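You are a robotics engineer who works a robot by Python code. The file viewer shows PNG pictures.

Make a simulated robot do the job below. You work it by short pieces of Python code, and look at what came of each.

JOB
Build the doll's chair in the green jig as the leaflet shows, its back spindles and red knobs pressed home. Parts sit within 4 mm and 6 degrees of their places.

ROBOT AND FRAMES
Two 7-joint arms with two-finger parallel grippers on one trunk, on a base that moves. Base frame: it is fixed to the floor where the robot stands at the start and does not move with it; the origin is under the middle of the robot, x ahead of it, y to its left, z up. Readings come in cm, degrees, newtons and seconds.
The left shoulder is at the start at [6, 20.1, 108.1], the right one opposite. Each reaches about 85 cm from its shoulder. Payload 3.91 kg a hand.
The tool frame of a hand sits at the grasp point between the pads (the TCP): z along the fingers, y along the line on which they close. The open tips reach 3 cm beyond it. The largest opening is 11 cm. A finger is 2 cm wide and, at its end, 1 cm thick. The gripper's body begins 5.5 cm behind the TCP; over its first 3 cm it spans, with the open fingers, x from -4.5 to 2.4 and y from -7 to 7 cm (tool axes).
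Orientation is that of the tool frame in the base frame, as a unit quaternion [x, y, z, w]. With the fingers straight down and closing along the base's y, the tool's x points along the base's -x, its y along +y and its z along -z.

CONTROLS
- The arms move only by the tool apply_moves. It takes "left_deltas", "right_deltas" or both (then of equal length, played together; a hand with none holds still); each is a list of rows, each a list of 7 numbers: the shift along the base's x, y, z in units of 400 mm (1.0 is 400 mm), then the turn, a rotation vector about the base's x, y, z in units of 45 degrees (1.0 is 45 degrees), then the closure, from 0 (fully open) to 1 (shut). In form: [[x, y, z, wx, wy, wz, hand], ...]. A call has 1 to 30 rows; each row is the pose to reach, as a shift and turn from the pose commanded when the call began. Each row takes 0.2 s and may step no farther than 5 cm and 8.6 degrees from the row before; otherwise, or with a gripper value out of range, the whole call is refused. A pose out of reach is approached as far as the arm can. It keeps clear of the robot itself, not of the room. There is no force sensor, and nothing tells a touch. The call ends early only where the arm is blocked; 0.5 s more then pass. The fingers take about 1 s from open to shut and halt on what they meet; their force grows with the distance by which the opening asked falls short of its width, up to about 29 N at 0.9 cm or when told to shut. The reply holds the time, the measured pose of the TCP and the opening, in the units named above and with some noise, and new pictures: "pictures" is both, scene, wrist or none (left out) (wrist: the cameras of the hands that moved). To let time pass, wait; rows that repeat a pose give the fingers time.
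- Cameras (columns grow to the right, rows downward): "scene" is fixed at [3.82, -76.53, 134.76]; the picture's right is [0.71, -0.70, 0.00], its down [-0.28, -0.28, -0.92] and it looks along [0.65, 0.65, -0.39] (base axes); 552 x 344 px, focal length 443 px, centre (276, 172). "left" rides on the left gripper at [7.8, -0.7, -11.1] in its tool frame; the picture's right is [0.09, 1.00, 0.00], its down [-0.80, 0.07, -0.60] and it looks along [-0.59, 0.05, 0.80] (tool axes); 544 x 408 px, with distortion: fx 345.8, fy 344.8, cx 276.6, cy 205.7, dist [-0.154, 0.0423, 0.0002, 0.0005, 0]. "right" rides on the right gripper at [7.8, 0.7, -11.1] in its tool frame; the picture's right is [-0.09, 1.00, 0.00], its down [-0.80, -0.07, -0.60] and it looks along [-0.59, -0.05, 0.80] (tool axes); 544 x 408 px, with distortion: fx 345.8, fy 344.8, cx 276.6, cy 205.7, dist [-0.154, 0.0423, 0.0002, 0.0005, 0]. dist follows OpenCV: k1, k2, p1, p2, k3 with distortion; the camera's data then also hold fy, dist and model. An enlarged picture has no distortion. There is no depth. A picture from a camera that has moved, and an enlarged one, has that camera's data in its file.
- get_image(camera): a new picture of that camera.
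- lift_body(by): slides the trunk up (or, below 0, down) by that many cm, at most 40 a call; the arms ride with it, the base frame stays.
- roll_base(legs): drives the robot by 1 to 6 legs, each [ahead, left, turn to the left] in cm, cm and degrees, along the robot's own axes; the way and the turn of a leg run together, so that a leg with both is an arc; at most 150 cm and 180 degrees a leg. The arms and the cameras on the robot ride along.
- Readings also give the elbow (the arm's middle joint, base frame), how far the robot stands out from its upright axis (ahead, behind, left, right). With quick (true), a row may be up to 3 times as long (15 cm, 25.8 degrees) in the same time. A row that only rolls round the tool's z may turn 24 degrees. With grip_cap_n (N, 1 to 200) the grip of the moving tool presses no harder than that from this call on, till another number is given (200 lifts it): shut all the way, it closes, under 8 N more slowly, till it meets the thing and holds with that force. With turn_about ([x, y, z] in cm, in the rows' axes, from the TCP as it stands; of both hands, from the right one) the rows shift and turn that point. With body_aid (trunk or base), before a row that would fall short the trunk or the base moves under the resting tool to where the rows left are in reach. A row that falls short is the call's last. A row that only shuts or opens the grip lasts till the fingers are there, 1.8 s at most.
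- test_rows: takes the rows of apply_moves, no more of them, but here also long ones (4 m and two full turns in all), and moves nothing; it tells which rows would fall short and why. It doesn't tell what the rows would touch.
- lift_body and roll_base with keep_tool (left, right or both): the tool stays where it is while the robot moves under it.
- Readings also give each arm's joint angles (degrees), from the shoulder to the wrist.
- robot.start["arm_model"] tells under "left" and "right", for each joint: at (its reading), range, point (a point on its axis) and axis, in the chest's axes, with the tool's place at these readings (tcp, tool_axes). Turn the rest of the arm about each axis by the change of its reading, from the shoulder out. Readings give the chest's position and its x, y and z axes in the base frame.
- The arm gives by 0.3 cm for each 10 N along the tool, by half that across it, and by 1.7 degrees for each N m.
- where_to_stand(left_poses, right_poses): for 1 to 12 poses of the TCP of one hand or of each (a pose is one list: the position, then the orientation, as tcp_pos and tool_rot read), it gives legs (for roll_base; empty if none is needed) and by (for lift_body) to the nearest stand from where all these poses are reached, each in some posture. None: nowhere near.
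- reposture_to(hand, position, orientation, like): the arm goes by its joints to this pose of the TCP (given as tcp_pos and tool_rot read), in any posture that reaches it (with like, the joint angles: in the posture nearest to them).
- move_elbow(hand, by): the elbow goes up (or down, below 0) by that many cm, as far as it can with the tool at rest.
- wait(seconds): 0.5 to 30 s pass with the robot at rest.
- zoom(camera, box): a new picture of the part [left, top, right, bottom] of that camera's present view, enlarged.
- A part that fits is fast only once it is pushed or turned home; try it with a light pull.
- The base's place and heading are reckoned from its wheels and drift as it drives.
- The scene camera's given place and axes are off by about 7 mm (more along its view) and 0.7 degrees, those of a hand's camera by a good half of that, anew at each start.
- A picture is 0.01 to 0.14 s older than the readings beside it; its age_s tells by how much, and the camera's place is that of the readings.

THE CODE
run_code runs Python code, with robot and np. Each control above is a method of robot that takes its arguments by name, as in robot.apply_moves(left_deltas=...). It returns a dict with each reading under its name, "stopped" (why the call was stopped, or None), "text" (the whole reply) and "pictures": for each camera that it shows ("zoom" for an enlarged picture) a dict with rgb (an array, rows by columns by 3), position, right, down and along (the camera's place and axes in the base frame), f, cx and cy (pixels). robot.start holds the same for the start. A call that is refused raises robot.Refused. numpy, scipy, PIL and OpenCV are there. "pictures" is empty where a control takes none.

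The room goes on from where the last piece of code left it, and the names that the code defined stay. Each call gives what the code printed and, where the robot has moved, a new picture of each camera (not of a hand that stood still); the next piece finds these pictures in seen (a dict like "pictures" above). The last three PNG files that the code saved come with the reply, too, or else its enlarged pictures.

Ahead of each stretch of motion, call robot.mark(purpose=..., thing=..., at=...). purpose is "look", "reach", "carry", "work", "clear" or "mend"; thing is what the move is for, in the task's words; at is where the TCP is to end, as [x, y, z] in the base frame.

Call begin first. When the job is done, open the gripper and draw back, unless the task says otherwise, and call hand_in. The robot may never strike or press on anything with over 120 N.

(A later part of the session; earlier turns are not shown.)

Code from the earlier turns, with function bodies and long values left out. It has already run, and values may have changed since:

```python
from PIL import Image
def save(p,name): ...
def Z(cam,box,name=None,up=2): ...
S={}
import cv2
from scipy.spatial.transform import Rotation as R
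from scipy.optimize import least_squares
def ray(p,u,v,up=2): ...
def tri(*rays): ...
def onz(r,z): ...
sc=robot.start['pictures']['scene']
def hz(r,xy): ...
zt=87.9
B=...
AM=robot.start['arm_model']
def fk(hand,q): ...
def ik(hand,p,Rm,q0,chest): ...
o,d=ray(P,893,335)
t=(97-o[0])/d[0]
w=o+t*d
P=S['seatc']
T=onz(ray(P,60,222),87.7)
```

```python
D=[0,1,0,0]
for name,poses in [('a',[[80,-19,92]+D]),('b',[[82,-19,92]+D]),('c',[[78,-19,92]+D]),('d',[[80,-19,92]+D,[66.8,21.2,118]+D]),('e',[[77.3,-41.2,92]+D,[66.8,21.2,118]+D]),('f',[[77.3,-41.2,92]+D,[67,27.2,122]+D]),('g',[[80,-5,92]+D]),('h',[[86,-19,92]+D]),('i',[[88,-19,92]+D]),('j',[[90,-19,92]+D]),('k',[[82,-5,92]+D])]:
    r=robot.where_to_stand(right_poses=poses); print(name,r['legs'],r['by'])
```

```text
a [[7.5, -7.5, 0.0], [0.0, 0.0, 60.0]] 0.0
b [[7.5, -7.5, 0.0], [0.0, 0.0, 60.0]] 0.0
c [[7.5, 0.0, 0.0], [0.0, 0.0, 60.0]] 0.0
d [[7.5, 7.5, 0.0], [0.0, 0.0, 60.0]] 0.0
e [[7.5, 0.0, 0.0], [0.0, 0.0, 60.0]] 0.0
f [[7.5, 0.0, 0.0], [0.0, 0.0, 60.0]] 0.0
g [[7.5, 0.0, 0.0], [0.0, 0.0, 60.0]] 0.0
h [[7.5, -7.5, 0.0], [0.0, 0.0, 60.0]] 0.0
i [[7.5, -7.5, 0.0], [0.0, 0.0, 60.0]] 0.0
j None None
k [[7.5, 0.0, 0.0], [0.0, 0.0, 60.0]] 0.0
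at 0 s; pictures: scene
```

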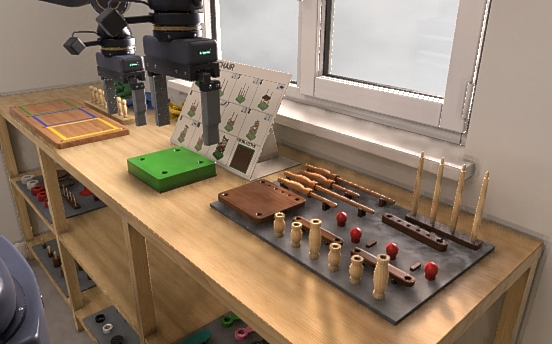

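```python
import time
t0=time.time()
for hand,sg in (('right',1),('left',-1)):
  for x,y in [(70,-19),(72,-19),(74,-19),(76,-19),(76,-10),(76,-30),(72,10),(60,40),(84,-40),(84,10)]:
    r=robot.where_to_stand(**{hand+'_poses':[[x,y*sg,92]+D]}); print(hand,x,y*sg,r['legs'],r['by'])
r=robot.where_to_stand(right_poses=[[80,-19,92]+D],left_poses=[[55,25,92]+D]); print(r['legs'])
r=robot.where_to_stand(right_poses=[[77,-19,92]+D],left_poses=[[55,25,92]+D]); print(r['legs'])
r=robot.where_to_stand(right_poses=[[83,-19,92]+D],left_poses=[[55,25,92]+D]); print(r['legs'])
print(time.time()-t0)
```

```text
right 70 -19 [[7.5, 0.0, 0.0], [0.0, 0.0, 15.0]] 0.0
right 72 -19 [[7.5, 0.0, 0.0], [0.0, 0.0, 30.0]] 0.0
right 74 -19 [[7.5, 0.0, 0.0], [0.0, 0.0, 30.0]] 0.0
right 76 -19 [[7.5, 0.0, 0.0], [0.0, 0.0, 30.0]] 0.0
right 76 -10 [[7.5, 0.0, 0.0], [0.0, 0.0, 30.0]] 0.0
right 76 -30 [[7.5, -7.5, 0.0], [0.0, 0.0, 30.0]] 0.0
right 72 10 [[7.5, 7.5, 0.0], [0.0, 0.0, 30.0]] 0.0
right 60 40 [[7.5, 37.5, 0.0]] 0.0
right 84 -40 [[7.5, -30.0, 0.0], [0.0, 0.0, 60.0]] 0.0
right 84 10 [[7.5, 7.5, 0.0], [0.0, 0.0, 60.0]] 0.0
left 70 19 [[7.5, 0.0, 0.0], [0.0, 0.0, -15.0]] 0.0
left 72 19 [[7.5, 0.0, 0.0], [0.0, 0.0, -30.0]] 0.0
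left 74 19 [[7.5, 0.0, 0.0], [0.0, 0.0, -30.0]] 0.0
left 76 19 [[7.5, 0.0, 0.0], [0.0, 0.0, -30.0]] 0.0
left 76 10 [[7.5, 0.0, 0.0], [0.0, 0.0, -30.0]] 0.0
left 76 30 [[7.5, 7.5, 0.0], [0.0, 0.0, -30.0]] 0.0
left 72 -10 [[7.5, -7.5, 0.0], [0.0, 0.0, -30.0]] 0.0
left 60 -40 [[7.5, -37.5, 0.0]] 0.0
left 84 40 [[7.5, 30.0, 0.0], [0.0, 0.0, -60.0]] 0.0
left 84 -10 [[7.5, -7.5, 0.0], [0.0, 0.0, -60.0]] 0.0
[[7.5, 0.0, 0.0], [0.0, 0.0, 30.0]]
[[7.5, 0.0, 0.0], [0.0, 0.0, 30.0]]
[[7.5, 0.0, 0.0], [0.0, 0.0, 30.0]]
12.420425415039062
at 0 s; pictures: scene
```

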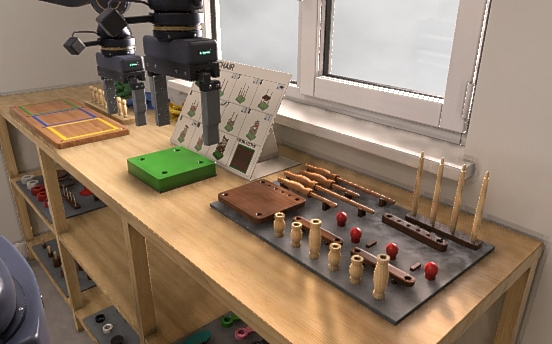

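```python
R0=R.from_quat([0,1,0,0])
def tool(az,tilt=0,roll=0):
    return R.from_euler('z',az,degrees=True)*R.from_euler('y',-tilt,degrees=True)*R0*R.from_euler('z',roll,degrees=True)
def chk(hand,p,Q,base,z=113,q0=None):
    B=R.from_euler('z',base[2],degrees=True)
    pl=B.inv().apply(np.array(p,float)-[base[0],base[1],0]); Ql=(B.inv()*Q).as_matrix()
    q,e=ik(hand,pl,Ql,np.array(AM[hand]['at'] if q0 is None else q0),np.array([0,0,z]))
    return np.round(q),round(e,2)
for base in [(7.4,2,30),(7.4,2,36)]:
  print(base)
  for n,h,p,Q in [('p4','right',[84.2,-19.5,91.7],tool(-93.6,-20)),('p1','right',[73.3,-20,91.7],tool(-93.6,-20)),('BLpost','right',[66,26,101],tool(35,70)),('FRpost','right',[55,15,101],tool(35,70)),
    ('BLsleeve','right',[67,27.2,125],tool(30,0)),('BLsleeve t','right',[67,27.2,124],tool(30,12)),('k4','right',[67.3,-50.4,92],tool(0,0)),('rail','right',[77.3,-41.2,91],tool(82,0)),('railpl','right',[66.8,21.2,119],tool(87,0)),
    ('sp4','right',[82.5,-51.3,103],tool(-20,25)),('sppl','right',[67,25,115],tool(87,25)),('armL','right',[61.7,27.6,119],tool(-3,0)),
    ('obs','left',[47,45,117.5],tool(-58,40)),('pinch','left',[58,-9.6,93],tool(-4,70,90)),('pinch-','left',[58,-9.6,93],tool(-4,70,-90)),('seatpl','left',[54,22,117],tool(-3,90,90)),('seatpl','left',[54,22,99],tool(-3,90,90))]:
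    print('  ',n,chk(h,p,Q,base))
rs=[robot.get_image(camera='left') for i in range(6)]
print(rs[0].keys())
for r in rs: print({k:r[k] for k in r if k in('left_tcp_pos','left_tool_rot','robot x, y, heading')}, r['pictures']['left']['position'],r['pictures']['left']['along']*100)
```

```text
(7.4, 2, 30)
   p4 (array([43., 64.,  7., 30., -1., 76., 81.]), np.float64(0.0))
   p1 (array([41., 44., -7., 72., 12., 55., 70.]), np.float64(0.0))
   BLpost (array([-21.,  53., -12., 106.,  16., -46., -18.]), np.float64(0.0))
   FRpost (array([-14.,  44.,  -5., 137.,  12., -69., -17.]), np.float64(0.0))
   BLsleeve (array([-21.,  65.,   9.,   3., -29., 114.,  13.]), np.float64(2.13))
   BLsleeve t (array([-20.,  55.,   9.,  25., -31.,  97.,  18.]), np.float64(0.0))
   k4 (array([ 73.,  48.,   9.,  51., -16.,  64., -33.]), np.float64(0.0))
   rail (array([  62.,   58.,   19.,   36.,  -29.,   72., -101.]), np.float64(0.0))
   railpl (array([-10.,  52.,  18.,  37., -33.,  99., -38.]), np.float64(0.0))
   sp4 (array([ 65.,  53.,  13.,  24., -16.,  62., -12.]), np.float64(0.0))
   sppl (array([  4.,  45.,  29.,  59., -24.,  67., -37.]), np.float64(0.0))
   armL (array([-21.,  55.,   7.,  35., -24.,  99.,  57.]), np.float64(0.0))
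   obs (array([ 22.,  37.,  33.,  66.,   0.,  78., -83.]), np.float64(0.0))
   pinch (array([ -64.,   85.,    4.,   81., -134.,   52.,   57.]), np.float64(0.0))
   pinch- (array([-66.,  85.,   0.,  81.,  47., -50.,  59.]), np.float64(0.0))
   seatpl (array([  28.,   93.,   93.,  122., -163.,   64.,  -29.]), np.float64(1.39))
   seatpl (array([ -71.,   98.,  -55.,  117., -163.,   81.,  137.]), np.float64(0.01))
(7.4, 2, 36)
   p4 (array([51., 59.,  4., 36.,  3., 73., 78.]), np.float64(0.0))
   p1 (array([48., 41., -8., 75., 16., 55., 66.]), np.float64(0.0))
   BLpost (array([-15.,  49., -12., 110.,  15., -49., -17.]), np.float64(0.0))
   FRpost (array([ -9.,  41.,  -6., 141.,  11., -73., -16.]), np.float64(0.0))
   BLsleeve (array([-17.,  61., -18.,   8.,  -5., 114.,  12.]), np.float64(0.83))
   BLsleeve t (array([-14.,  46.,  10.,  37., -31.,  92.,  22.]), np.float64(0.0))
   k4 (array([ 82.,  47.,   9.,  51., -12.,  63., -37.]), np.float64(0.0))
   rail (array([  71.,   56.,   20.,   38.,  -27.,   71., -103.]), np.float64(0.0))
   railpl (array([ -2.,  44.,  19.,  47., -32.,  96., -36.]), np.float64(0.0))
   sp4 (array([ 74.,  51.,  13.,  25., -12.,  61., -14.]), np.float64(0.0))
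   sppl (array([ 11.,  39.,  29.,  66., -23.,  64., -37.]), np.float64(0.0))
   armL (array([-15.,  47.,   7.,  45., -24.,  95.,  59.]), np.float64(0.0))
   obs (array([ 14.,  44.,  36.,  60.,  -4.,  80., -80.]), np.float64(0.0))
   pinch (array([ -68.,   87.,    5.,   78., -135.,   50.,   55.]), np.float64(0.0))
   pinch- (array([-69.,  87.,   3.,  78.,  46., -49.,  57.]), np.float64(0.0))
   seatpl (array([  22.,  101.,   95.,  117., -163.,   61.,  -36.]), np.float64(1.32))
   seatpl (array([ -77.,  101.,  -57.,  113., -163.,   77.,  141.]), np.float64(0.01))
dict_keys(['stopped', 'text', 'taken', 'pictures'])
{} [ 36.28   6.8  122.46] [ 59.06   5.21 -80.53]
{} [ 36.28   6.8  122.46] [ 59.06   5.21 -80.53]
{} [ 36.28   6.8  122.46] [ 59.06   5.21 -80.53]
{} [ 36.28   6.8  122.46] [ 59.06   5.21 -80.53]
{} [ 36.28   6.8  122.46] [ 59.06   5.21 -80.53]
{} [ 36.28   6.8  122.46] [ 59.06   5.21 -80.53]
at 0 s; pictures: none, as the robot has not moved
```

```python
robot.mark(purpose='reach',thing='long post',at=[52,1,122.5])
r=robot.lift_body(by=5); print(r['stopped'],r['clock'])
r=robot.roll_base(legs=[[7.6,0.8,33]]); print(r['text'])
last=r
```

```text
None 1.2
clock: 3.5
left_tcp_pos: [39.86, 33.26, 116.32]
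left_tool_rot: [-0.282, 0.959, -0.001, 0.0]
left_opening: 11.0
left_joint angles: [-27.3, 24.8, 0.7, 89.2, -18.5, 76.5, 34.0]
left_elbow: [9.27, 33.58, 144.45]
right_tcp_pos: [51.63, 1.3, 122.51]
right_tool_rot: [-0.28, 0.96, 0.0, 0.0]
right_opening: 11.02
right_joint angles: [7.5, -0.2, 17.2, 97.2, -19.7, 86.7, 11.7]
right_elbow: [28.87, -20.62, 144.77]
trunk travel left (down, up): [-57.5, 1.5]
robot x, y, heading: [7.08, 3.04, 32.7]
stands out: [49.2, 28.7, 31.5, 38.5]
chest position: [7.21, 3.05, 113.12]
chest axes: [[0.8412, 0.5407, -0.0015], [-0.5407, 0.8412, 0.0004], [0.0015, 0.0005, 1.0]]
at 4 s; pictures: scene, right, left
```

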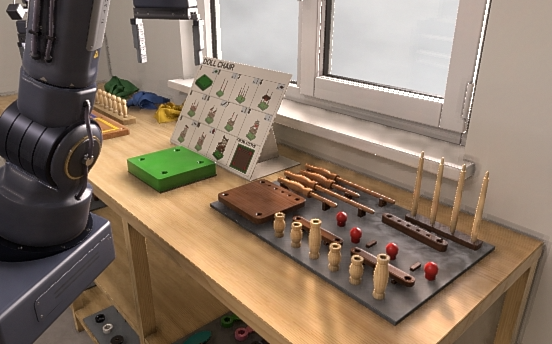

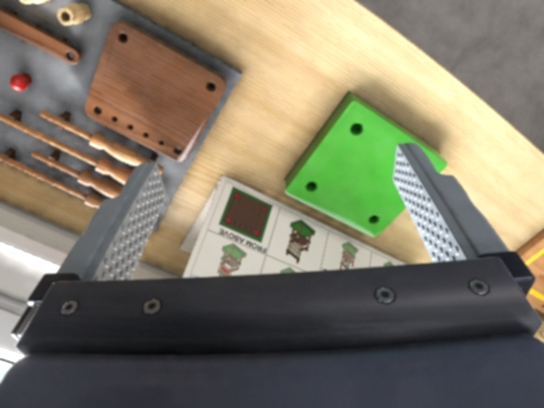

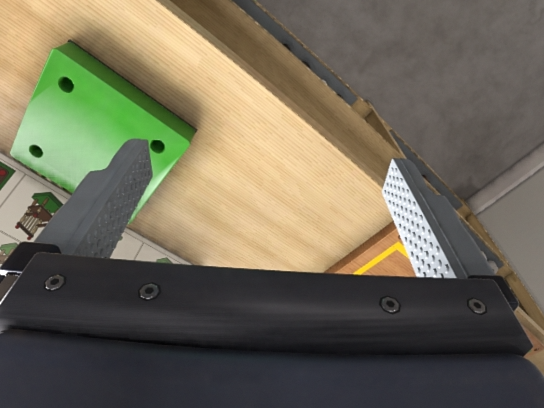

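```python
Z('scene',[185,55,262,112],'a.png'); Z('scene',[175,90,252,147],'b.png'); Z('scene',[180,118,272,178],'c.png')
```

```text
at 4 s; pictures: a.png, b.png, c.png
```

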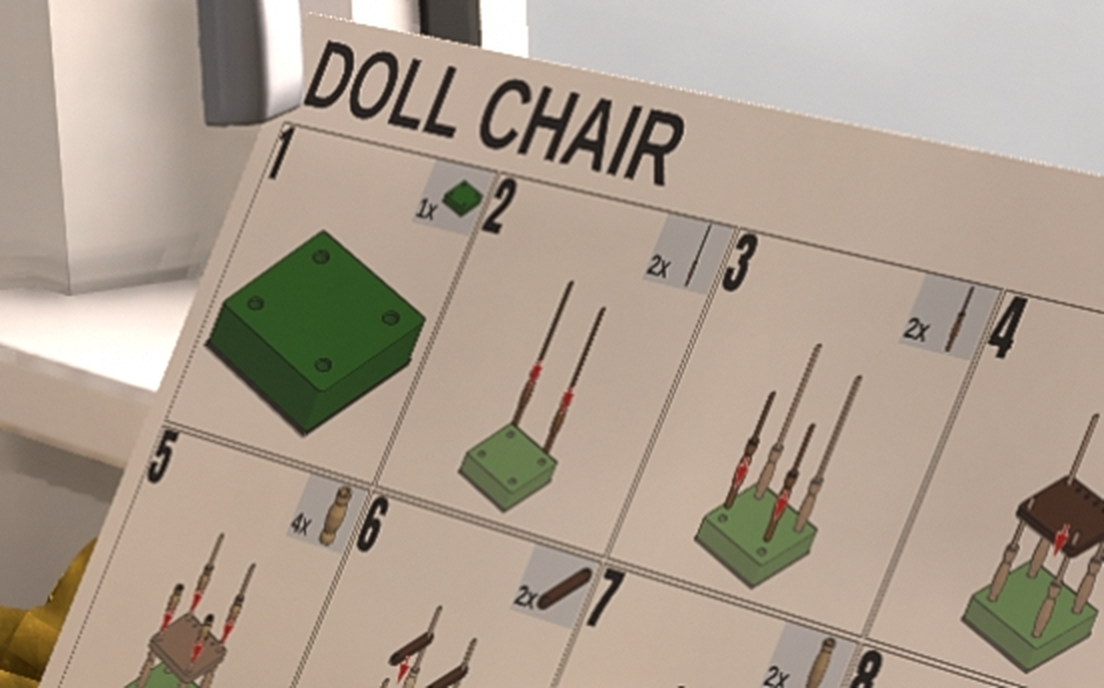

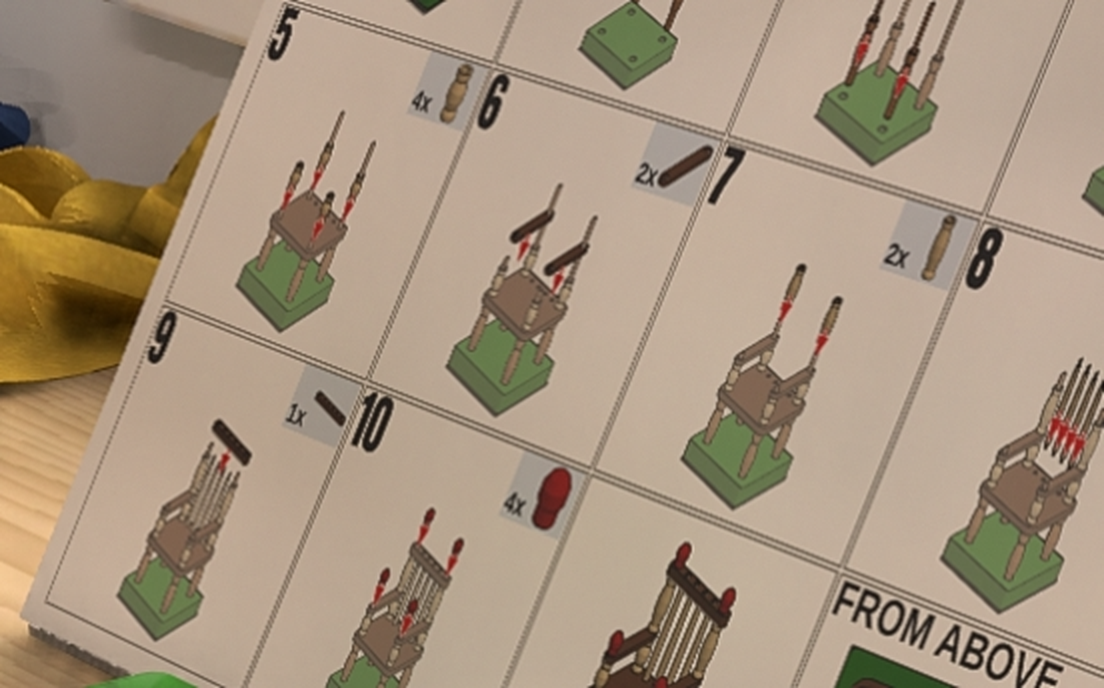

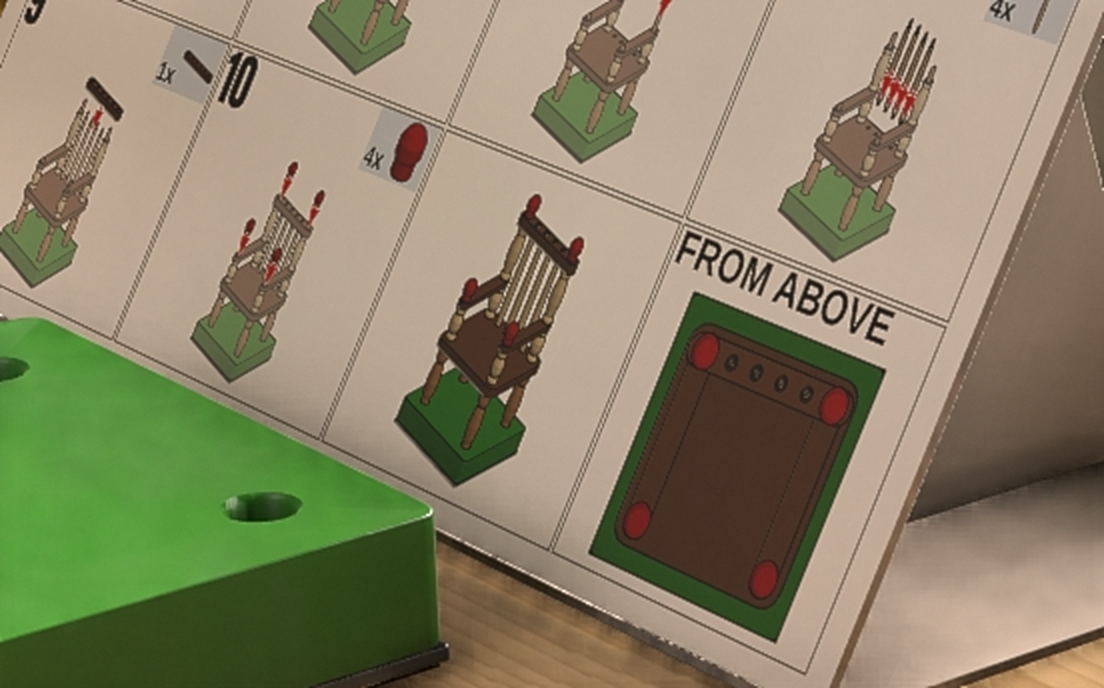

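```python
from scipy.ndimage import map_coordinates, gaussian_filter
from PIL import ImageDraw
CAL={c:np.zeros(6) for c in ('scene','left','right')}   # rotvec (rad), shift (cm), in the camera's frame
def campose(p,cal=None):
    c=CAL[p['cam']] if cal is None else cal
    M=np.array([p['right'],p['down'],p['along']]).T
    U,_,Vt=np.linalg.svd(M); M=U@Vt
    return np.array(p['position'])+M@c[3:], M@R.from_rotvec(c[:3]).as_matrix()
def proj(p,X,cal=None):
    o,M=campose(p,cal); Y=(np.atleast_2d(X)-o)@M; x=Y[:,:2]/Y[:,2:]
    if 'dist' in p:
        k=p['dist']; r2=(x**2).sum(1,keepdims=True); x=x*(1+k[0]*r2+k[1]*r2**2)
        return x*[p['f'],p['fy']]+[p['cx'],p['cy']]
    return x*p['f']+[p['cx'],p['cy']]
def ray(p,u,v,up=2):
    u=(u+0.5)/up-0.5; v=(v+0.5)/up-0.5
    if 'dist' in p:
        K=np.array([[p['f'],0,p['cx']],[0,p['fy'],p['cy']],[0,0,1.]])
        x,y=cv2.undistortPoints(np.array([[[u,v]]],float),K,np.array(p['dist']))[0,0]
    else:
        x=(u-p['cx'])/p['f']; y=(v-p['cy'])/p['f']
    o,M=campose(p); d=M@[x,y,1]
    return o,d/np.linalg.norm(d)
def G(cam):
    p=robot.get_image(camera=cam)['pictures'][cam]; p['cam']=cam; return p
def show(p,name,up=2,pts=(),lines=()):
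    im=Image.fromarray(p['rgb']); im=im.resize((im.width*up,im.height*up),Image.LANCZOS); d=ImageDraw.Draw(im)
    for X in pts:
        for u,v in (proj(p,X)+0.5)*up-0.5: d.line([u-5,v,u+5,v],fill=(0,255,255)); d.line([u,v-5,u,v+5],fill=(0,255,255))
    for L in lines:
        d.line([tuple(q) for q in (proj(p,L)+0.5)*up-0.5],fill=(255,0,255))
    if name: im.save(name)
    return im
def Z(cam,box,name=None,up=2):
    p=robot.zoom(camera=cam,box=[float(b) for b in box])['pictures']['zoom']; p['cam']=cam
    if name: show(p,name,up)
    return p
def ZA(cam,X,zoom=6,name=None,full=None):
    full=full or G(cam); H,W=full['rgb'].shape[:2]
    u,v=proj(full,X)[0]; w=W/zoom/2; h=H/zoom/2
    if not(0<u<W and 0<v<H): return None
    u=np.clip(u,w,W-w); v=np.clip(v,h,H-h)
    return Z(cam,[u-w,v-h,u+w,v+h],name)
def circ(C,r,n=(0,0,1),N=72):
    n=np.array(n,float);n/=np.linalg.norm(n); a=np.cross(n,[1,0.01,0.02]);a/=np.linalg.norm(a);b=np.cross(n,a)
    t=np.linspace(0,2*np.pi,N+1)
    return np.array(C)+r*(np.outer(np.cos(t),a)+np.outer(np.sin(t),b))
for k in S: S[k]['cam']={'L':'left','R':'right'}.get(k[0],'scene')
sc['cam']='scene'
LM={'jFR':[55.76,15.69,90.88],'jFL':[56.38,27.94,90.87],'jBR':[66.54,15.16,90.81],'jBL':[67.07,27.18,90.91],
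    'sFL':[59.92,-3.62,90.06],'sFR':[59.2,-15.98,90.],'sBL':[70.67,-4.46,89.98],'sBR':[69.8,-16.8,90.0]}
LM={k:np.array(v) for k,v in LM.items()}
S['R1j']=Z('right',[275,85,455,240]); S['R1s']=Z('right',[0,0,245,184]); S['L1j']=Z('left',[0,35,200,185])
for k,n in (('R1j','a.png'),('R1s','b.png'),('L1j','c.png')): show(S[k],n,pts=LM.values())
```

```text
at 4 s; pictures: a.png, b.png, c.png
```

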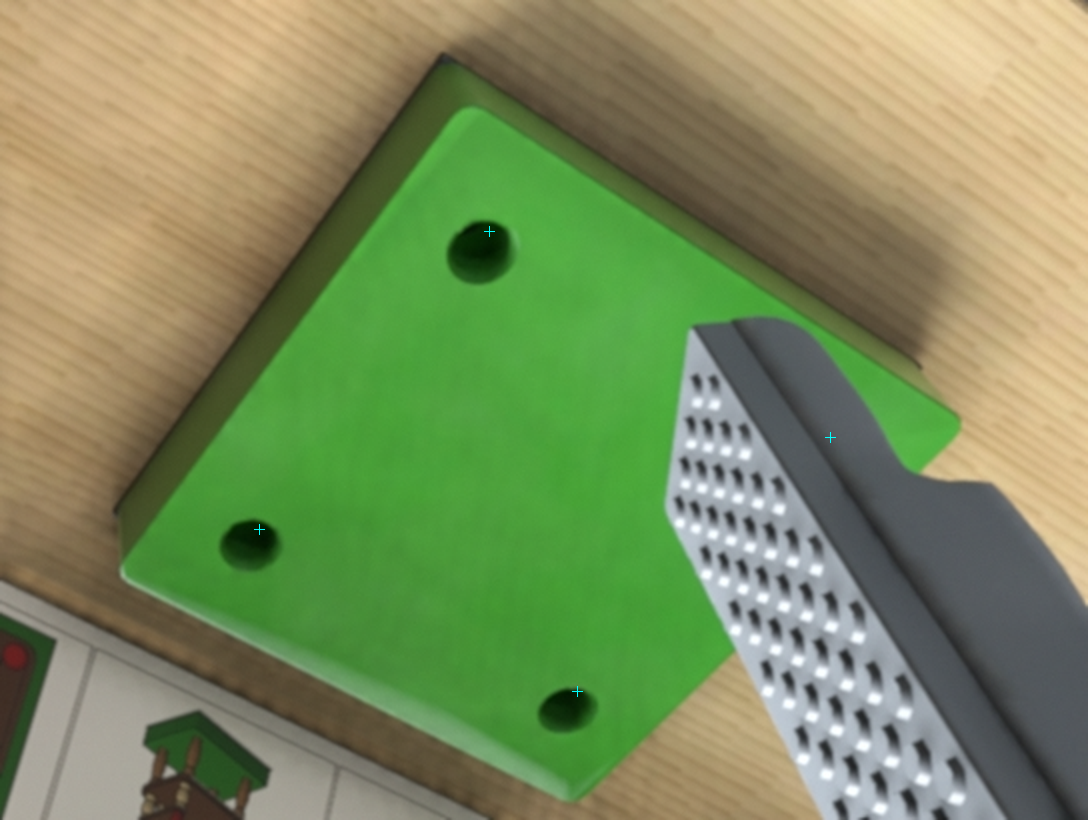

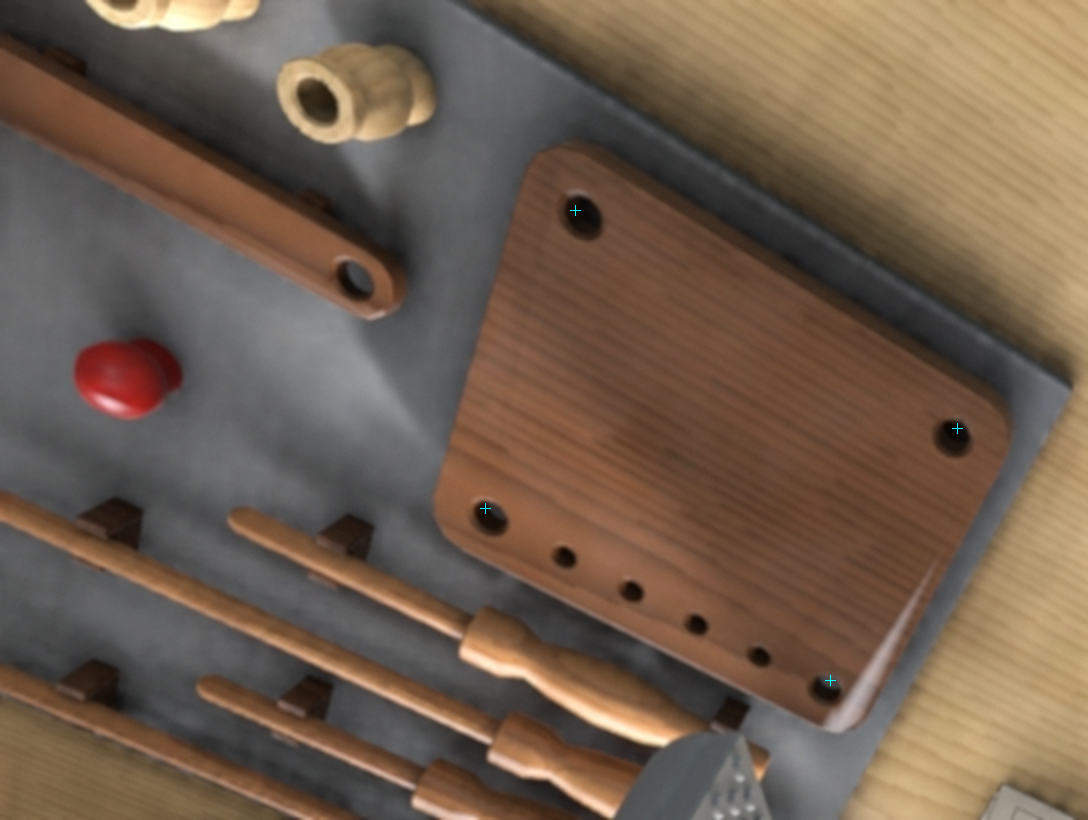

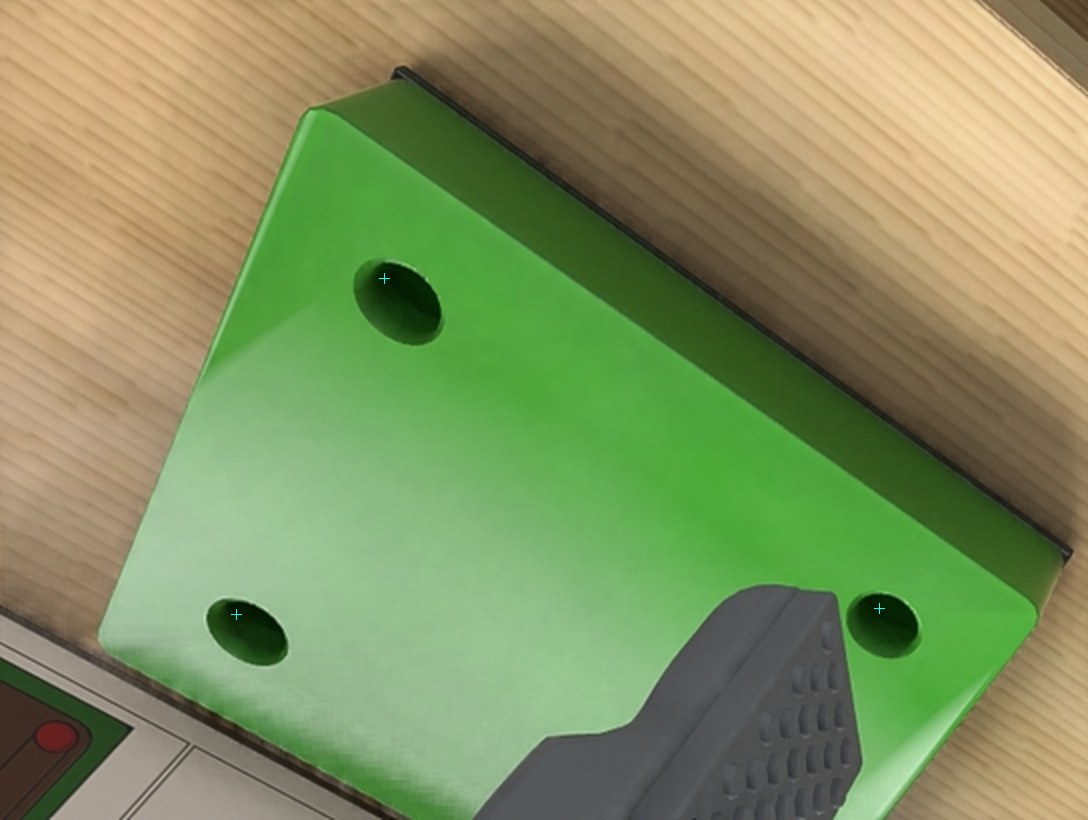

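```python
def fitcirc(p,u,v,X,r,up=2,span=0.22,n=(0,0,1),sign=0,fixscale=False):
    c=np.array([(u+0.5)/up-0.5,(v+0.5)/up-0.5]); E=proj(p,circ(X,r,n))[:-1]-proj(p,X)
    im=np.stack([gaussian_filter(p['rgb'][...,k].astype(float),0.8) for k in range(3)],-1); s=1.0
    for it in range(3):
        T=np.roll(E,-1,0)-np.roll(E,1,0); N=np.c_[T[:,1],-T[:,0]]; N/=np.linalg.norm(N,axis=1)[:,None]; N*=np.sign((N*E).sum(1))[:,None]
        L=np.maximum(2.0,span*np.abs((N*E).sum(1))/(1+0.5*it)); ts=np.linspace(-1,1,41)
        P=(c+s*E)[:,None]+N[:,None]*(L[:,None]*ts)[...,None]
        V=np.stack([map_coordinates(im[...,k],[P[...,1],P[...,0]],order=1,mode='nearest') for k in range(3)],-1)
        dV=np.gradient(V,axis=1); g=np.linalg.norm(dV,axis=2) if sign==0 else np.maximum(sign*dV.sum(2),0)
        g=gaussian_filter(g,(0,1.5)); k=g.argmax(1); off=L*ts[k]; w=np.sqrt(g.max(1)/L)*((k>0)&(k<40)); w=np.minimum(w,np.percentile(w,70)); w/=w.max()+1e-9
        A=np.c_[N,(N*E).sum(1)*(0 if fixscale else 1)]
        x=least_squares(lambda x:np.r_[w*(A@x-off),1e-3*x[2]],np.zeros(3),loss='soft_l1',f_scale=0.3).x
        c=c+x[:2]; s+=x[2]
    return c,s*r,c+s*E
OBS=[]; TH=[]
def obs(p,name,u,v,r=None,frame=1,w=1.0,up=2,**kw):
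    if r:
        c,rr,E=fitcirc(p,u,v,LM[name],r,up,**kw)
        h=int(np.abs(E-c).max()*1.5)+2; im=Image.fromarray(p['rgb']).transform((150,150),Image.EXTENT,(c[0]+.5-h,c[1]+.5-h,c[0]+.5+h,c[1]+.5+h),Image.BICUBIC); d=ImageDraw.Draw(im)
        for q in ((E-c)*75/h+75)[::2]: d.ellipse([q[0]-.6,q[1]-.6,q[0]+.6,q[1]+.6],fill=(0,255,255))
        d.text((2,2),f"{p['cam'][0]} {name} {rr:.2f}",fill=(255,255,0)); TH.append(im)
    else: c=np.array([(u+0.5)/up-0.5,(v+0.5)/up-0.5])
    OBS.append(dict(p={k:v for k,v in p.items() if k!='rgb'},name=name,uv=c,frame=frame,w=w))
def montage(name):
    n=len(TH); W=7; im=Image.new('RGB',(150*W,150*((n+W-1)//W)))
    for i,t in enumerate(TH): im.paste(t,(150*(i%W),150*(i//W)))
    im.save(name); TH.clear()
LM.update({'s1':np.array([58.9,-22.3,92.3]),'s2':np.array([58.3,-27.3,92.4]),'s3':np.array([58,-32.2,95.2]),'s4':np.array([57.6,-37,92.4]),'s5':np.array([57.3,-41.9,92.4]),'s6':np.array([57,-46.9,95.2]),'a1L':np.array([64.5,-22.1,89.3])})
for n,u,v in [('jFL',233,266),('jFR',476,411),('jBL',617,168),('jBR',873,297)]: obs(S['jig'],n,u,v,0.9)
for n,u,v in [('sFL',157,250),('sFR',493,447),('sBL',528,124),('sBR',873,297)]: obs(S['seat'],n,u,v,0.65)
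for n,u,v in [('s1',123,98),('s2',235,161),('s3',360,141),('s4',488,302),('s5',633,383),('s6',803,374),('a1L',243,122)]: obs(S['sl'],n,u,v,0.65)
for n,u,v in [('jFR',265,275),('jBR',159,633)]: obs(S['Ljig'],n,u,v,0.9,frame=0)
for n,u,v in [('sFL',937,326),('sFR',412,260),('s1',72,288),('a1L',247,403)]: obs(S['Lseat'],n,u,v,0.65,frame=0)
for n,u,v in [('sFR',761,346),('sBR',734,522),('s1',621,385),('s2',504,386),('s3',381,432),('s4',269,389),('s5',153,390),('a1L',621,436)]: obs(S['Rtray'],n,u,v,None,frame=0,w=0.5)
for n,u,v in [('jFR',482,252),('jBR',251,545),('jBL',568,710)]: obs(S['R1j'],n,u,v,0.9)
for n,u,v in [('sFR',582,216),('sFL',953,437),('sBR',489,516),('sBL',826,688),('s1',316,100),('a1L',354,278)]: obs(S['R1s'],n,u,v,0.62)
for n,u,v in [('jFR',398,302),('jBR',247,631),('jFL',884,624)]: obs(S['L1j'],n,u,v,0.9)
montage('c.png')
S['Rf']=Z('right',[20,125,520,335],'a.png'); S['Lf']=Z('left',[20,125,520,335],'b.png')
print(last['right_tool_rot'],seen['right']['position'])
```

```text
[-0.28, 0.96, 0.0, 0.0] [ 44.63  -2.42 133.63]
at 4 s; pictures: c.png, a.png, b.png
```

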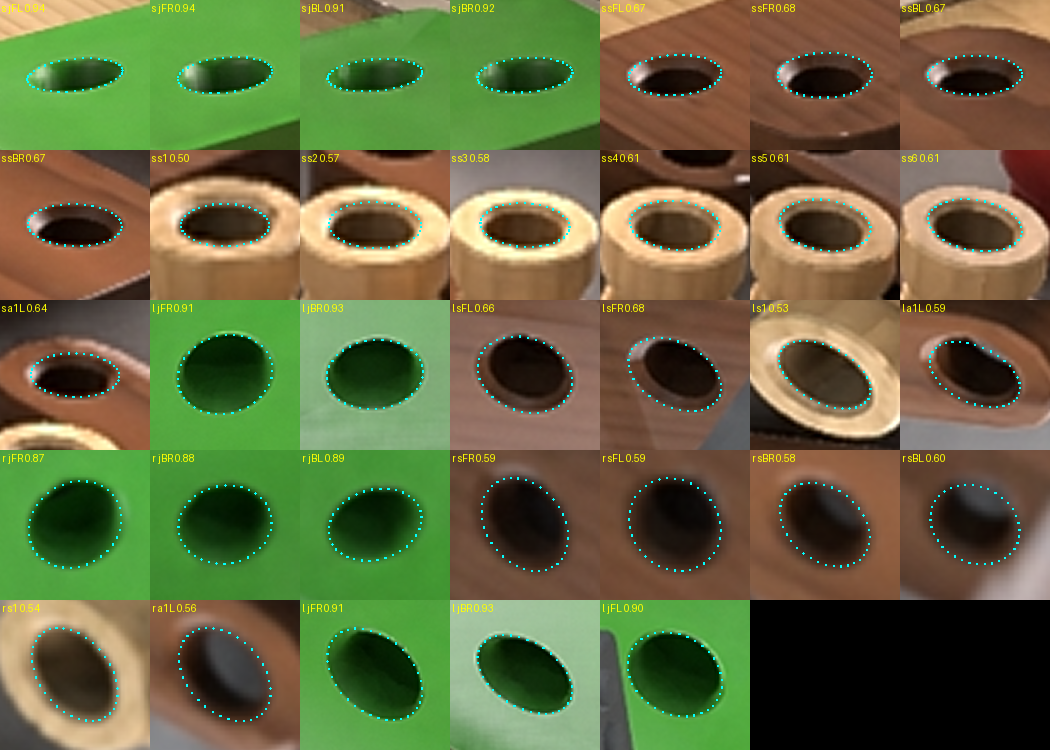

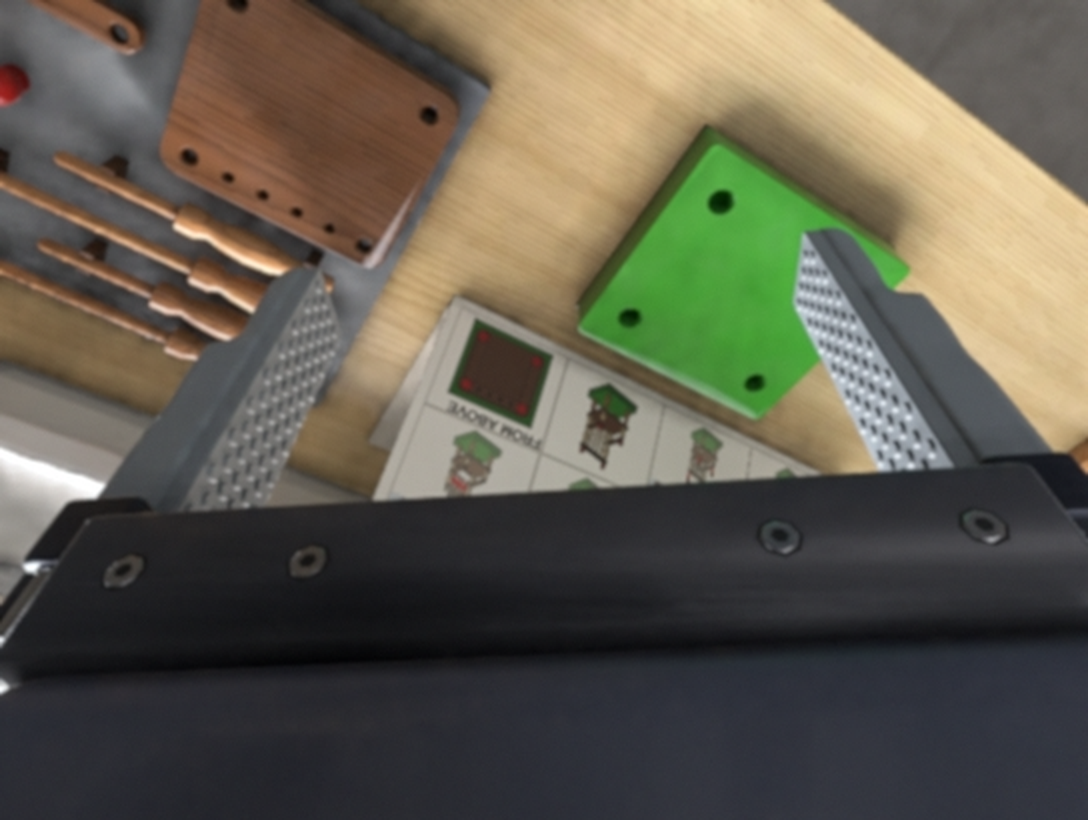

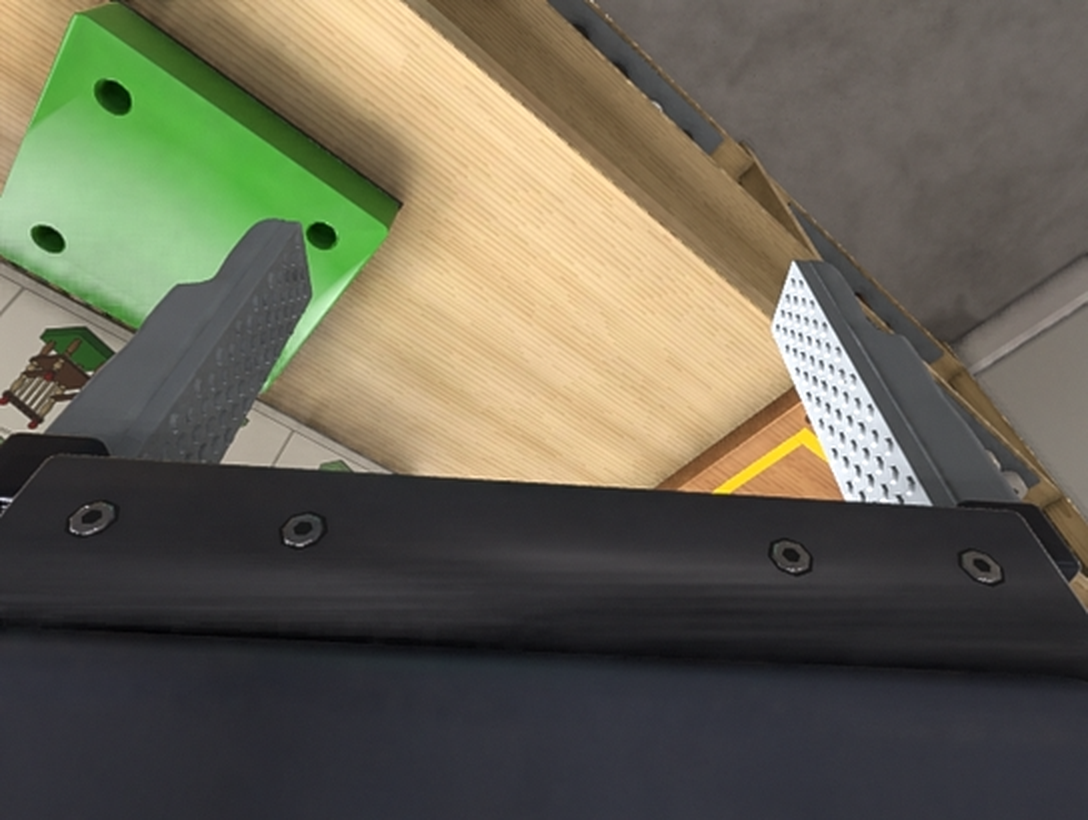

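```python
HEs={'left':[],'right':[]}
def meas(r,h): return np.array(r[h+'_tcp_pos'],float),R.from_quat(r[h+'_tool_rot'])
def addHE(r,pics):
    for h in HEs:
        if h in pics:
            p,Q=meas(r,h); o,M=campose(pics[h],np.zeros(6)); HEs[h].append((Q.inv().apply(o-p),Q.inv()*R.from_matrix(M)))
addHE(robot.start,robot.start['pictures']); addHE(last,seen)
def HE(h): return np.mean([a for a,b in HEs[h]],0),R.concatenate([b for a,b in HEs[h]]).mean()
def toolpic(p):
    t,Q=HE(p['cam']); M=Q.as_matrix(); q=dict(p); q.update(position=t,right=M[:,0],down=M[:,1],along=M[:,2]); return q
print(HE('left')[0],HE('right')[0],[np.degrees((HEs[h][0][1].inv()*HEs[h][1][1]).as_rotvec()) for h in HEs])
TO=[(S['Rf'],[(321,266),(340,330),(806,233),(794,298),(124,570),(308,561),(780,537),(985,526)]),(S['Lf'],[(301,223),(313,289),(794,261),(771,326),(92,518),(303,529),(790,556),(981,566)])]
TG=np.array([1.0,3.0,5.5,2.4,-6.3,4.5,2.4]); F01=np.zeros(3)
def toolpts(g):
    w,z,y,sx,sz,y1,y2=g
    return np.array([[w,-y,z],[-w,-y,z],[w,y,z],[-w,y,z],[sx,-y1,sz],[sx,-y2,sz],[sx,y2,sz],[sx,y1,sz]])
EXTRA=[]
def BA(verbose=True):
    global TG,F01
    names=sorted({o['name'] for o in OBS}); cams=['scene','left','right']
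    x0=np.r_[np.concatenate([CAL[c] for c in cams]),F01,TG,np.concatenate([LM[n] for n in names])]
    TP=[(toolpic(p),(np.array(uv)+.5)/2-.5) for p,uv in TO]
    def f(x,ret=False):
        cal={c:x[6*i:6*i+6] for i,c in enumerate(cams)}; F=x[18:21]; g=x[21:28]; L=dict(zip(names,x[28:].reshape(-1,3))); res=[]; per=[]
        for o in OBS:
            X=L[o['name']]; p=o['p']
            if o['frame']==0: X=R.from_euler('z',F[2],degrees=True).apply(X)+[F[0],F[1],0]
            d=np.linalg.norm(X-p['position']); e=(proj(p,X,cal[p['cam']])[0]-o['uv'])*d/p['f']
            res+=list(e*o['w']/(0.025 if p['cam']=='scene' else 0.04)); per.append(e)
        for p,uv in TP: res+=list(((proj(p,toolpts(g),cal[p['cam']])-uv)/0.8).ravel())
        res+=list((g[:3]-[1,3,5.5])/[0.05,0.06,0.05])
        res+=list(cal['scene']/np.r_[[np.radians(.6)]*3,.6,.6,1.2])
        for c in cams[1:]: res+=list(cal[c]/np.r_[[np.radians(.35)]*3,.3,.3,.4])
        res+=list(F/[.5,.5,.5])
        for n in names: res+=list((L[n]-LM[n])/3)
        for grp in (['jFL','jFR','jBL','jBR'],['sFL','sFR','sBL','sBR'],['s1','s2','s4','s5'],['s3','s6']):
            res+=[(L[a][2]-L[grp[0]][2])/0.02 for a in grp[1:] if a in L]
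        for e in EXTRA: res+=list(e(cal,L))
        return per if ret else np.array(res)
    s=least_squares(f,x0,loss='soft_l1',f_scale=1.5,x_scale='jac'); x=s.x
    for i,c in enumerate(cams): CAL[c]=x[6*i:6*i+6]
    F01=x[18:21]; TG=x[21:28]; LM.update(zip(names,x[28:].reshape(-1,3)))
    sd=np.sqrt(np.diag(np.linalg.pinv(s.jac.T@s.jac)))
    if verbose:
        for i,c in enumerate(cams): print(c,np.degrees(CAL[c][:3]),CAL[c][3:],'sd',np.degrees(sd[6*i:6*i+3]),sd[6*i+3:6*i+6])
        print('F',F01,'tool',TG,'cost',s.cost)
        for i,n in enumerate(names): print(n,LM[n],sd[28+3*i:31+3*i])
        print([(o['p']['cam'][0],o['name'],np.round(e,2).tolist()) for o,e in zip(OBS,f(x,True)) if np.linalg.norm(e)>0.07])
BA()
```

```text
[  7.69  -0.84 -11.15] [  7.79   0.6  -11.13] [array([0.09, 0.2 , 0.05]), array([ 0.03,  0.13, -0.09])]
scene [ 0.3   0.15 -0.18] [ 0.18  1.17 -0.43] sd [0.11 0.15 0.09] [0.24 0.24 0.42]
left [ 0.11 -0.17  0.04] [ 0.5  -0.29  0.14] sd [0.16 0.12 0.08] [0.03 0.06 0.16]
right [ 0.16  0.08 -0.41] [ 0.08 -0.34 -0.04] sd [0.14 0.14 0.08] [0.05 0.06 0.16]
F [0.03 0.1  0.14] tool [ 0.89  2.97  5.55  2.32 -6.47  4.49  2.46] cost 16.574843725212926
a1L [ 64.77 -22.35  88.46] [0.14 0.15 0.21]
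jBL [67.71 27.75 89.89] [0.17 0.12 0.21]
jBR [67.06 15.37 89.88] [0.16 0.09 0.21]
jFL [56.76 28.37 89.89] [0.13 0.09 0.21]
jFR [56.11 15.97 89.89] [0.12 0.08 0.21]
s1 [ 59.02 -22.46  91.51] [0.12 0.14 0.2 ]
s2 [ 58.73 -27.41  91.51] [0.14 0.16 0.2 ]
s3 [ 58.33 -32.4   94.34] [0.16 0.17 0.21]
s4 [ 57.99 -37.35  91.51] [0.14 0.19 0.2 ]
s5 [ 57.62 -42.33  91.51] [0.15 0.21 0.2 ]
s6 [ 57.21 -47.34  94.34] [0.18 0.22 0.21]
sBL [71.2  -4.56 89.16] [0.16 0.11 0.21]
sBR [ 70.26 -16.92  89.16] [0.16 0.14 0.2 ]
sFL [60.22 -3.78 89.16] [0.12 0.1  0.2 ]
sFR [ 59.3  -16.15  89.17] [0.12 0.13 0.2 ]
[]
at 4 s; pictures: none, as the robot has not moved
```

```python
print('p1 tip',tri(ray(S['posts'],541,468),ray(S['R1s'],231,519)))
print('p3 tip',tri(ray(S['posts'],713,391),ray(S['R1s'],198,686)))
print('p1 collar',tri(ray(S['posts'],338,376),ray(S['R1s'],468,630)))
print('p2 collar',tri(ray(S['posts'],381,318),ray(S['R1s'],497,735)))
print('tray corner',tri(ray(S['seatc'],60,222),ray(S['R1s'],1071,386)))
print('jig base',tri(ray(S['jig'],437,636),ray(S['L1j'],400,67),ray(S['R1j'],443,54)))
CMD={h:meas(last,h) for h in ('left','right')}; GR={'left':0.,'right':0.}
def gv(op): return float(np.clip(1-op/11.,0,1))
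def plan(h,wps,B=2.5,start=None):
    # wps: (pos, rot or None, grip or None, cm per row[, deg per row])
    p,Q=start or CMD[h]; g=GR[h]; T=[0.];Ps=[np.array(p,float)];Qs=[Q];Gs=[g]
    for w in wps:
        p2=Ps[-1] if w[0] is None else np.array(w[0],float); Q2=Qs[-1] if w[1] is None else w[1]; g2=Gs[-1] if w[2] is None else w[2]
        v=w[3] if len(w)>3 else 4.4; wv=w[4] if len(w)>4 else 8.2
        T.append(T[-1]+max(np.linalg.norm(p2-Ps[-1])/v,np.degrees((Q2*Qs[-1].inv()).magnitude())/wv,0.5)); Ps.append(p2);Qs.append(Q2);Gs.append(g2)
    from scipy.spatial.transform import Slerp
    sl=Slerp(T,R.concatenate(Qs)); Ps=np.array(Ps); n=int(np.ceil(T[-1]+B-0.3)); out=[]
    for k in range(1,n+1):
        t=k*(T[-1]+B)/n; ts=np.clip(t-np.linspace(0,B,15),0,T[-1])
        out.append((np.array([np.interp(ts,T,Ps[:,i]).mean() for i in range(3)]),sl(ts).mean(),float(np.interp(ts,T,Gs).mean())))
    return out
def rows(h,tr):
    p,Q=CMD[h]
    return [[*map(float,(a-p)/40),*map(float,np.degrees((b*Q.inv()).as_rotvec())/45),float(np.clip(g,0,1))] for a,b,g in tr]
def pack(tr):
    n=max(len(t) for t in tr.values())
    return {h+'_deltas':rows(h,t+[t[-1]]*(n-len(t))) for h,t in tr.items()},n
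def test(**tr):
    a,n=pack(tr); r=robot.test_rows(**a); print(n,'rows:',r['text'][:900]); return r
LOG=[]
def go(cap=None,**tr):
    global last
    a,n=pack(tr)
    if cap: a['grip_cap_n']=cap
    r=robot.apply_moves(pictures='wrist',**a); last=r; addHE(r,r['pictures'])
    for h,t in tr.items():
        CMD[h]=(t[-1][0],t[-1][1]); GR[h]=t[-1][2]; p,Q=meas(r,h); e=(p-CMD[h][0],np.degrees((Q*CMD[h][1].inv()).as_rotvec())); LOG.append((h,*e))
        print(h,n,'rows t',r['clock'],'pos',p,'err',e[0],e[1],'open',r[h+'_opening'],'q',np.round(r[h+'_joint angles']),'chest z',r['chest position'][2])
    if r['stopped'] or 'short' in r['text']: print('STOPPED',r['stopped'],r['text'])
    return r
zt_=lambda Q:Q.apply([0,0,1.])
Qp=tool(-93.8,-20); g2=np.array([77.7,-18,89.5])
hov=g2-zt_(Qp)*9
tR=plan('right',[(hov+[-2,0,5],R.from_euler('z',6,degrees=True)*Qp,gv(5)),(hov,Qp,gv(5),2.5)])
tL=plan('left',[([47,45,117],tool(-58,40),0,2,5.5)])
test(right=tR,left=tL)
```

```text
p1 tip (array([ 74.58, -24.91,  88.93]), [0.06, 0.06])
p3 tip (array([ 82.06, -25.45,  89.  ]), [0.1, 0.1])
p1 collar (array([ 75.08, -16.94,  88.87]), [0.06, 0.06])
p2 collar (array([ 79.09, -15.19,  88.89]), [0.05, 0.05])
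tray corner (array([57.58, -0.96, 86.78]), [0.08, 0.08])
jig base (array([52.91, 13.17, 86.11]), [0.08, 0.04, 0.1])
20 rows: every row is in reach
at 4 s; pictures: scene
```

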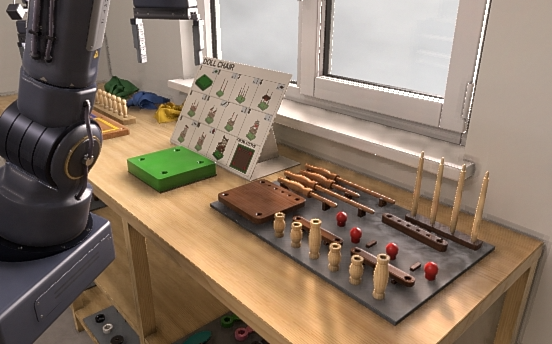

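```python
g2=np.array([78.9,-17.5,88.9]); hov=g2-zt_(Qp)*9
tR=plan('right',[(hov+[-2,0,5],R.from_euler('z',6,degrees=True)*Qp,gv(5)),(hov,Qp,gv(5),2.5)])
tL=plan('left',[([47,45,116],tool(-58,40),0,2,5.5)])
robot.mark(purpose='reach',thing='long post',at=hov.tolist())
r=go(right=tR,left=tL)
```

```text
right 20 rows t 8.9 pos [ 78.47 -20.57  97.25] err [-0.23  0.   -0.11] [-0.19  0.1   0.03] open 5.02 q [ 41.  45. -12.  56.  16.  70.  71.] chest z 113.13
left 20 rows t 8.9 pos [ 46.78  44.87 115.95] err [-0.22 -0.13 -0.05] [0.27 0.04 0.06] open 11.0 q [ 14.  38.  26.  68.   5.  75. -86.] chest z 113.13
at 9 s; pictures: scene, right, left
```

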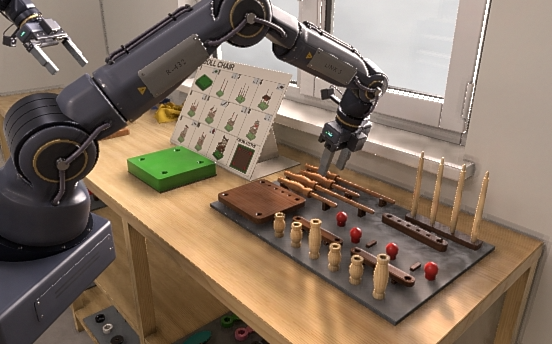

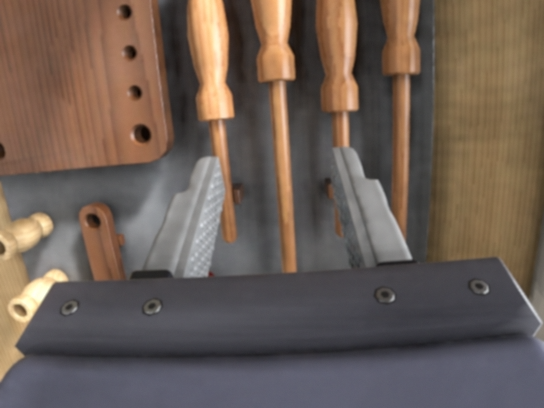

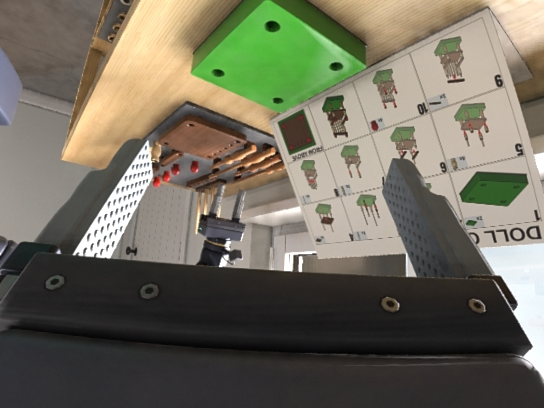

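```python
S['L2j']=Z('left',[185,0,375,142]); S['R2a']=Z('right',[0,0,240,180]); S['R2b']=Z('right',[0,170,260,340]);  S['R2p']=Z('right',[170,20,440,280])
show(S['L2j'],'a.png',pts=LM.values()); show(S['R2a'],'b.png',pts=LM.values()); show(S['R2b'],'c.png',pts=LM.values())
```

```text
at 9 s; pictures: a.png, b.png, c.png
```

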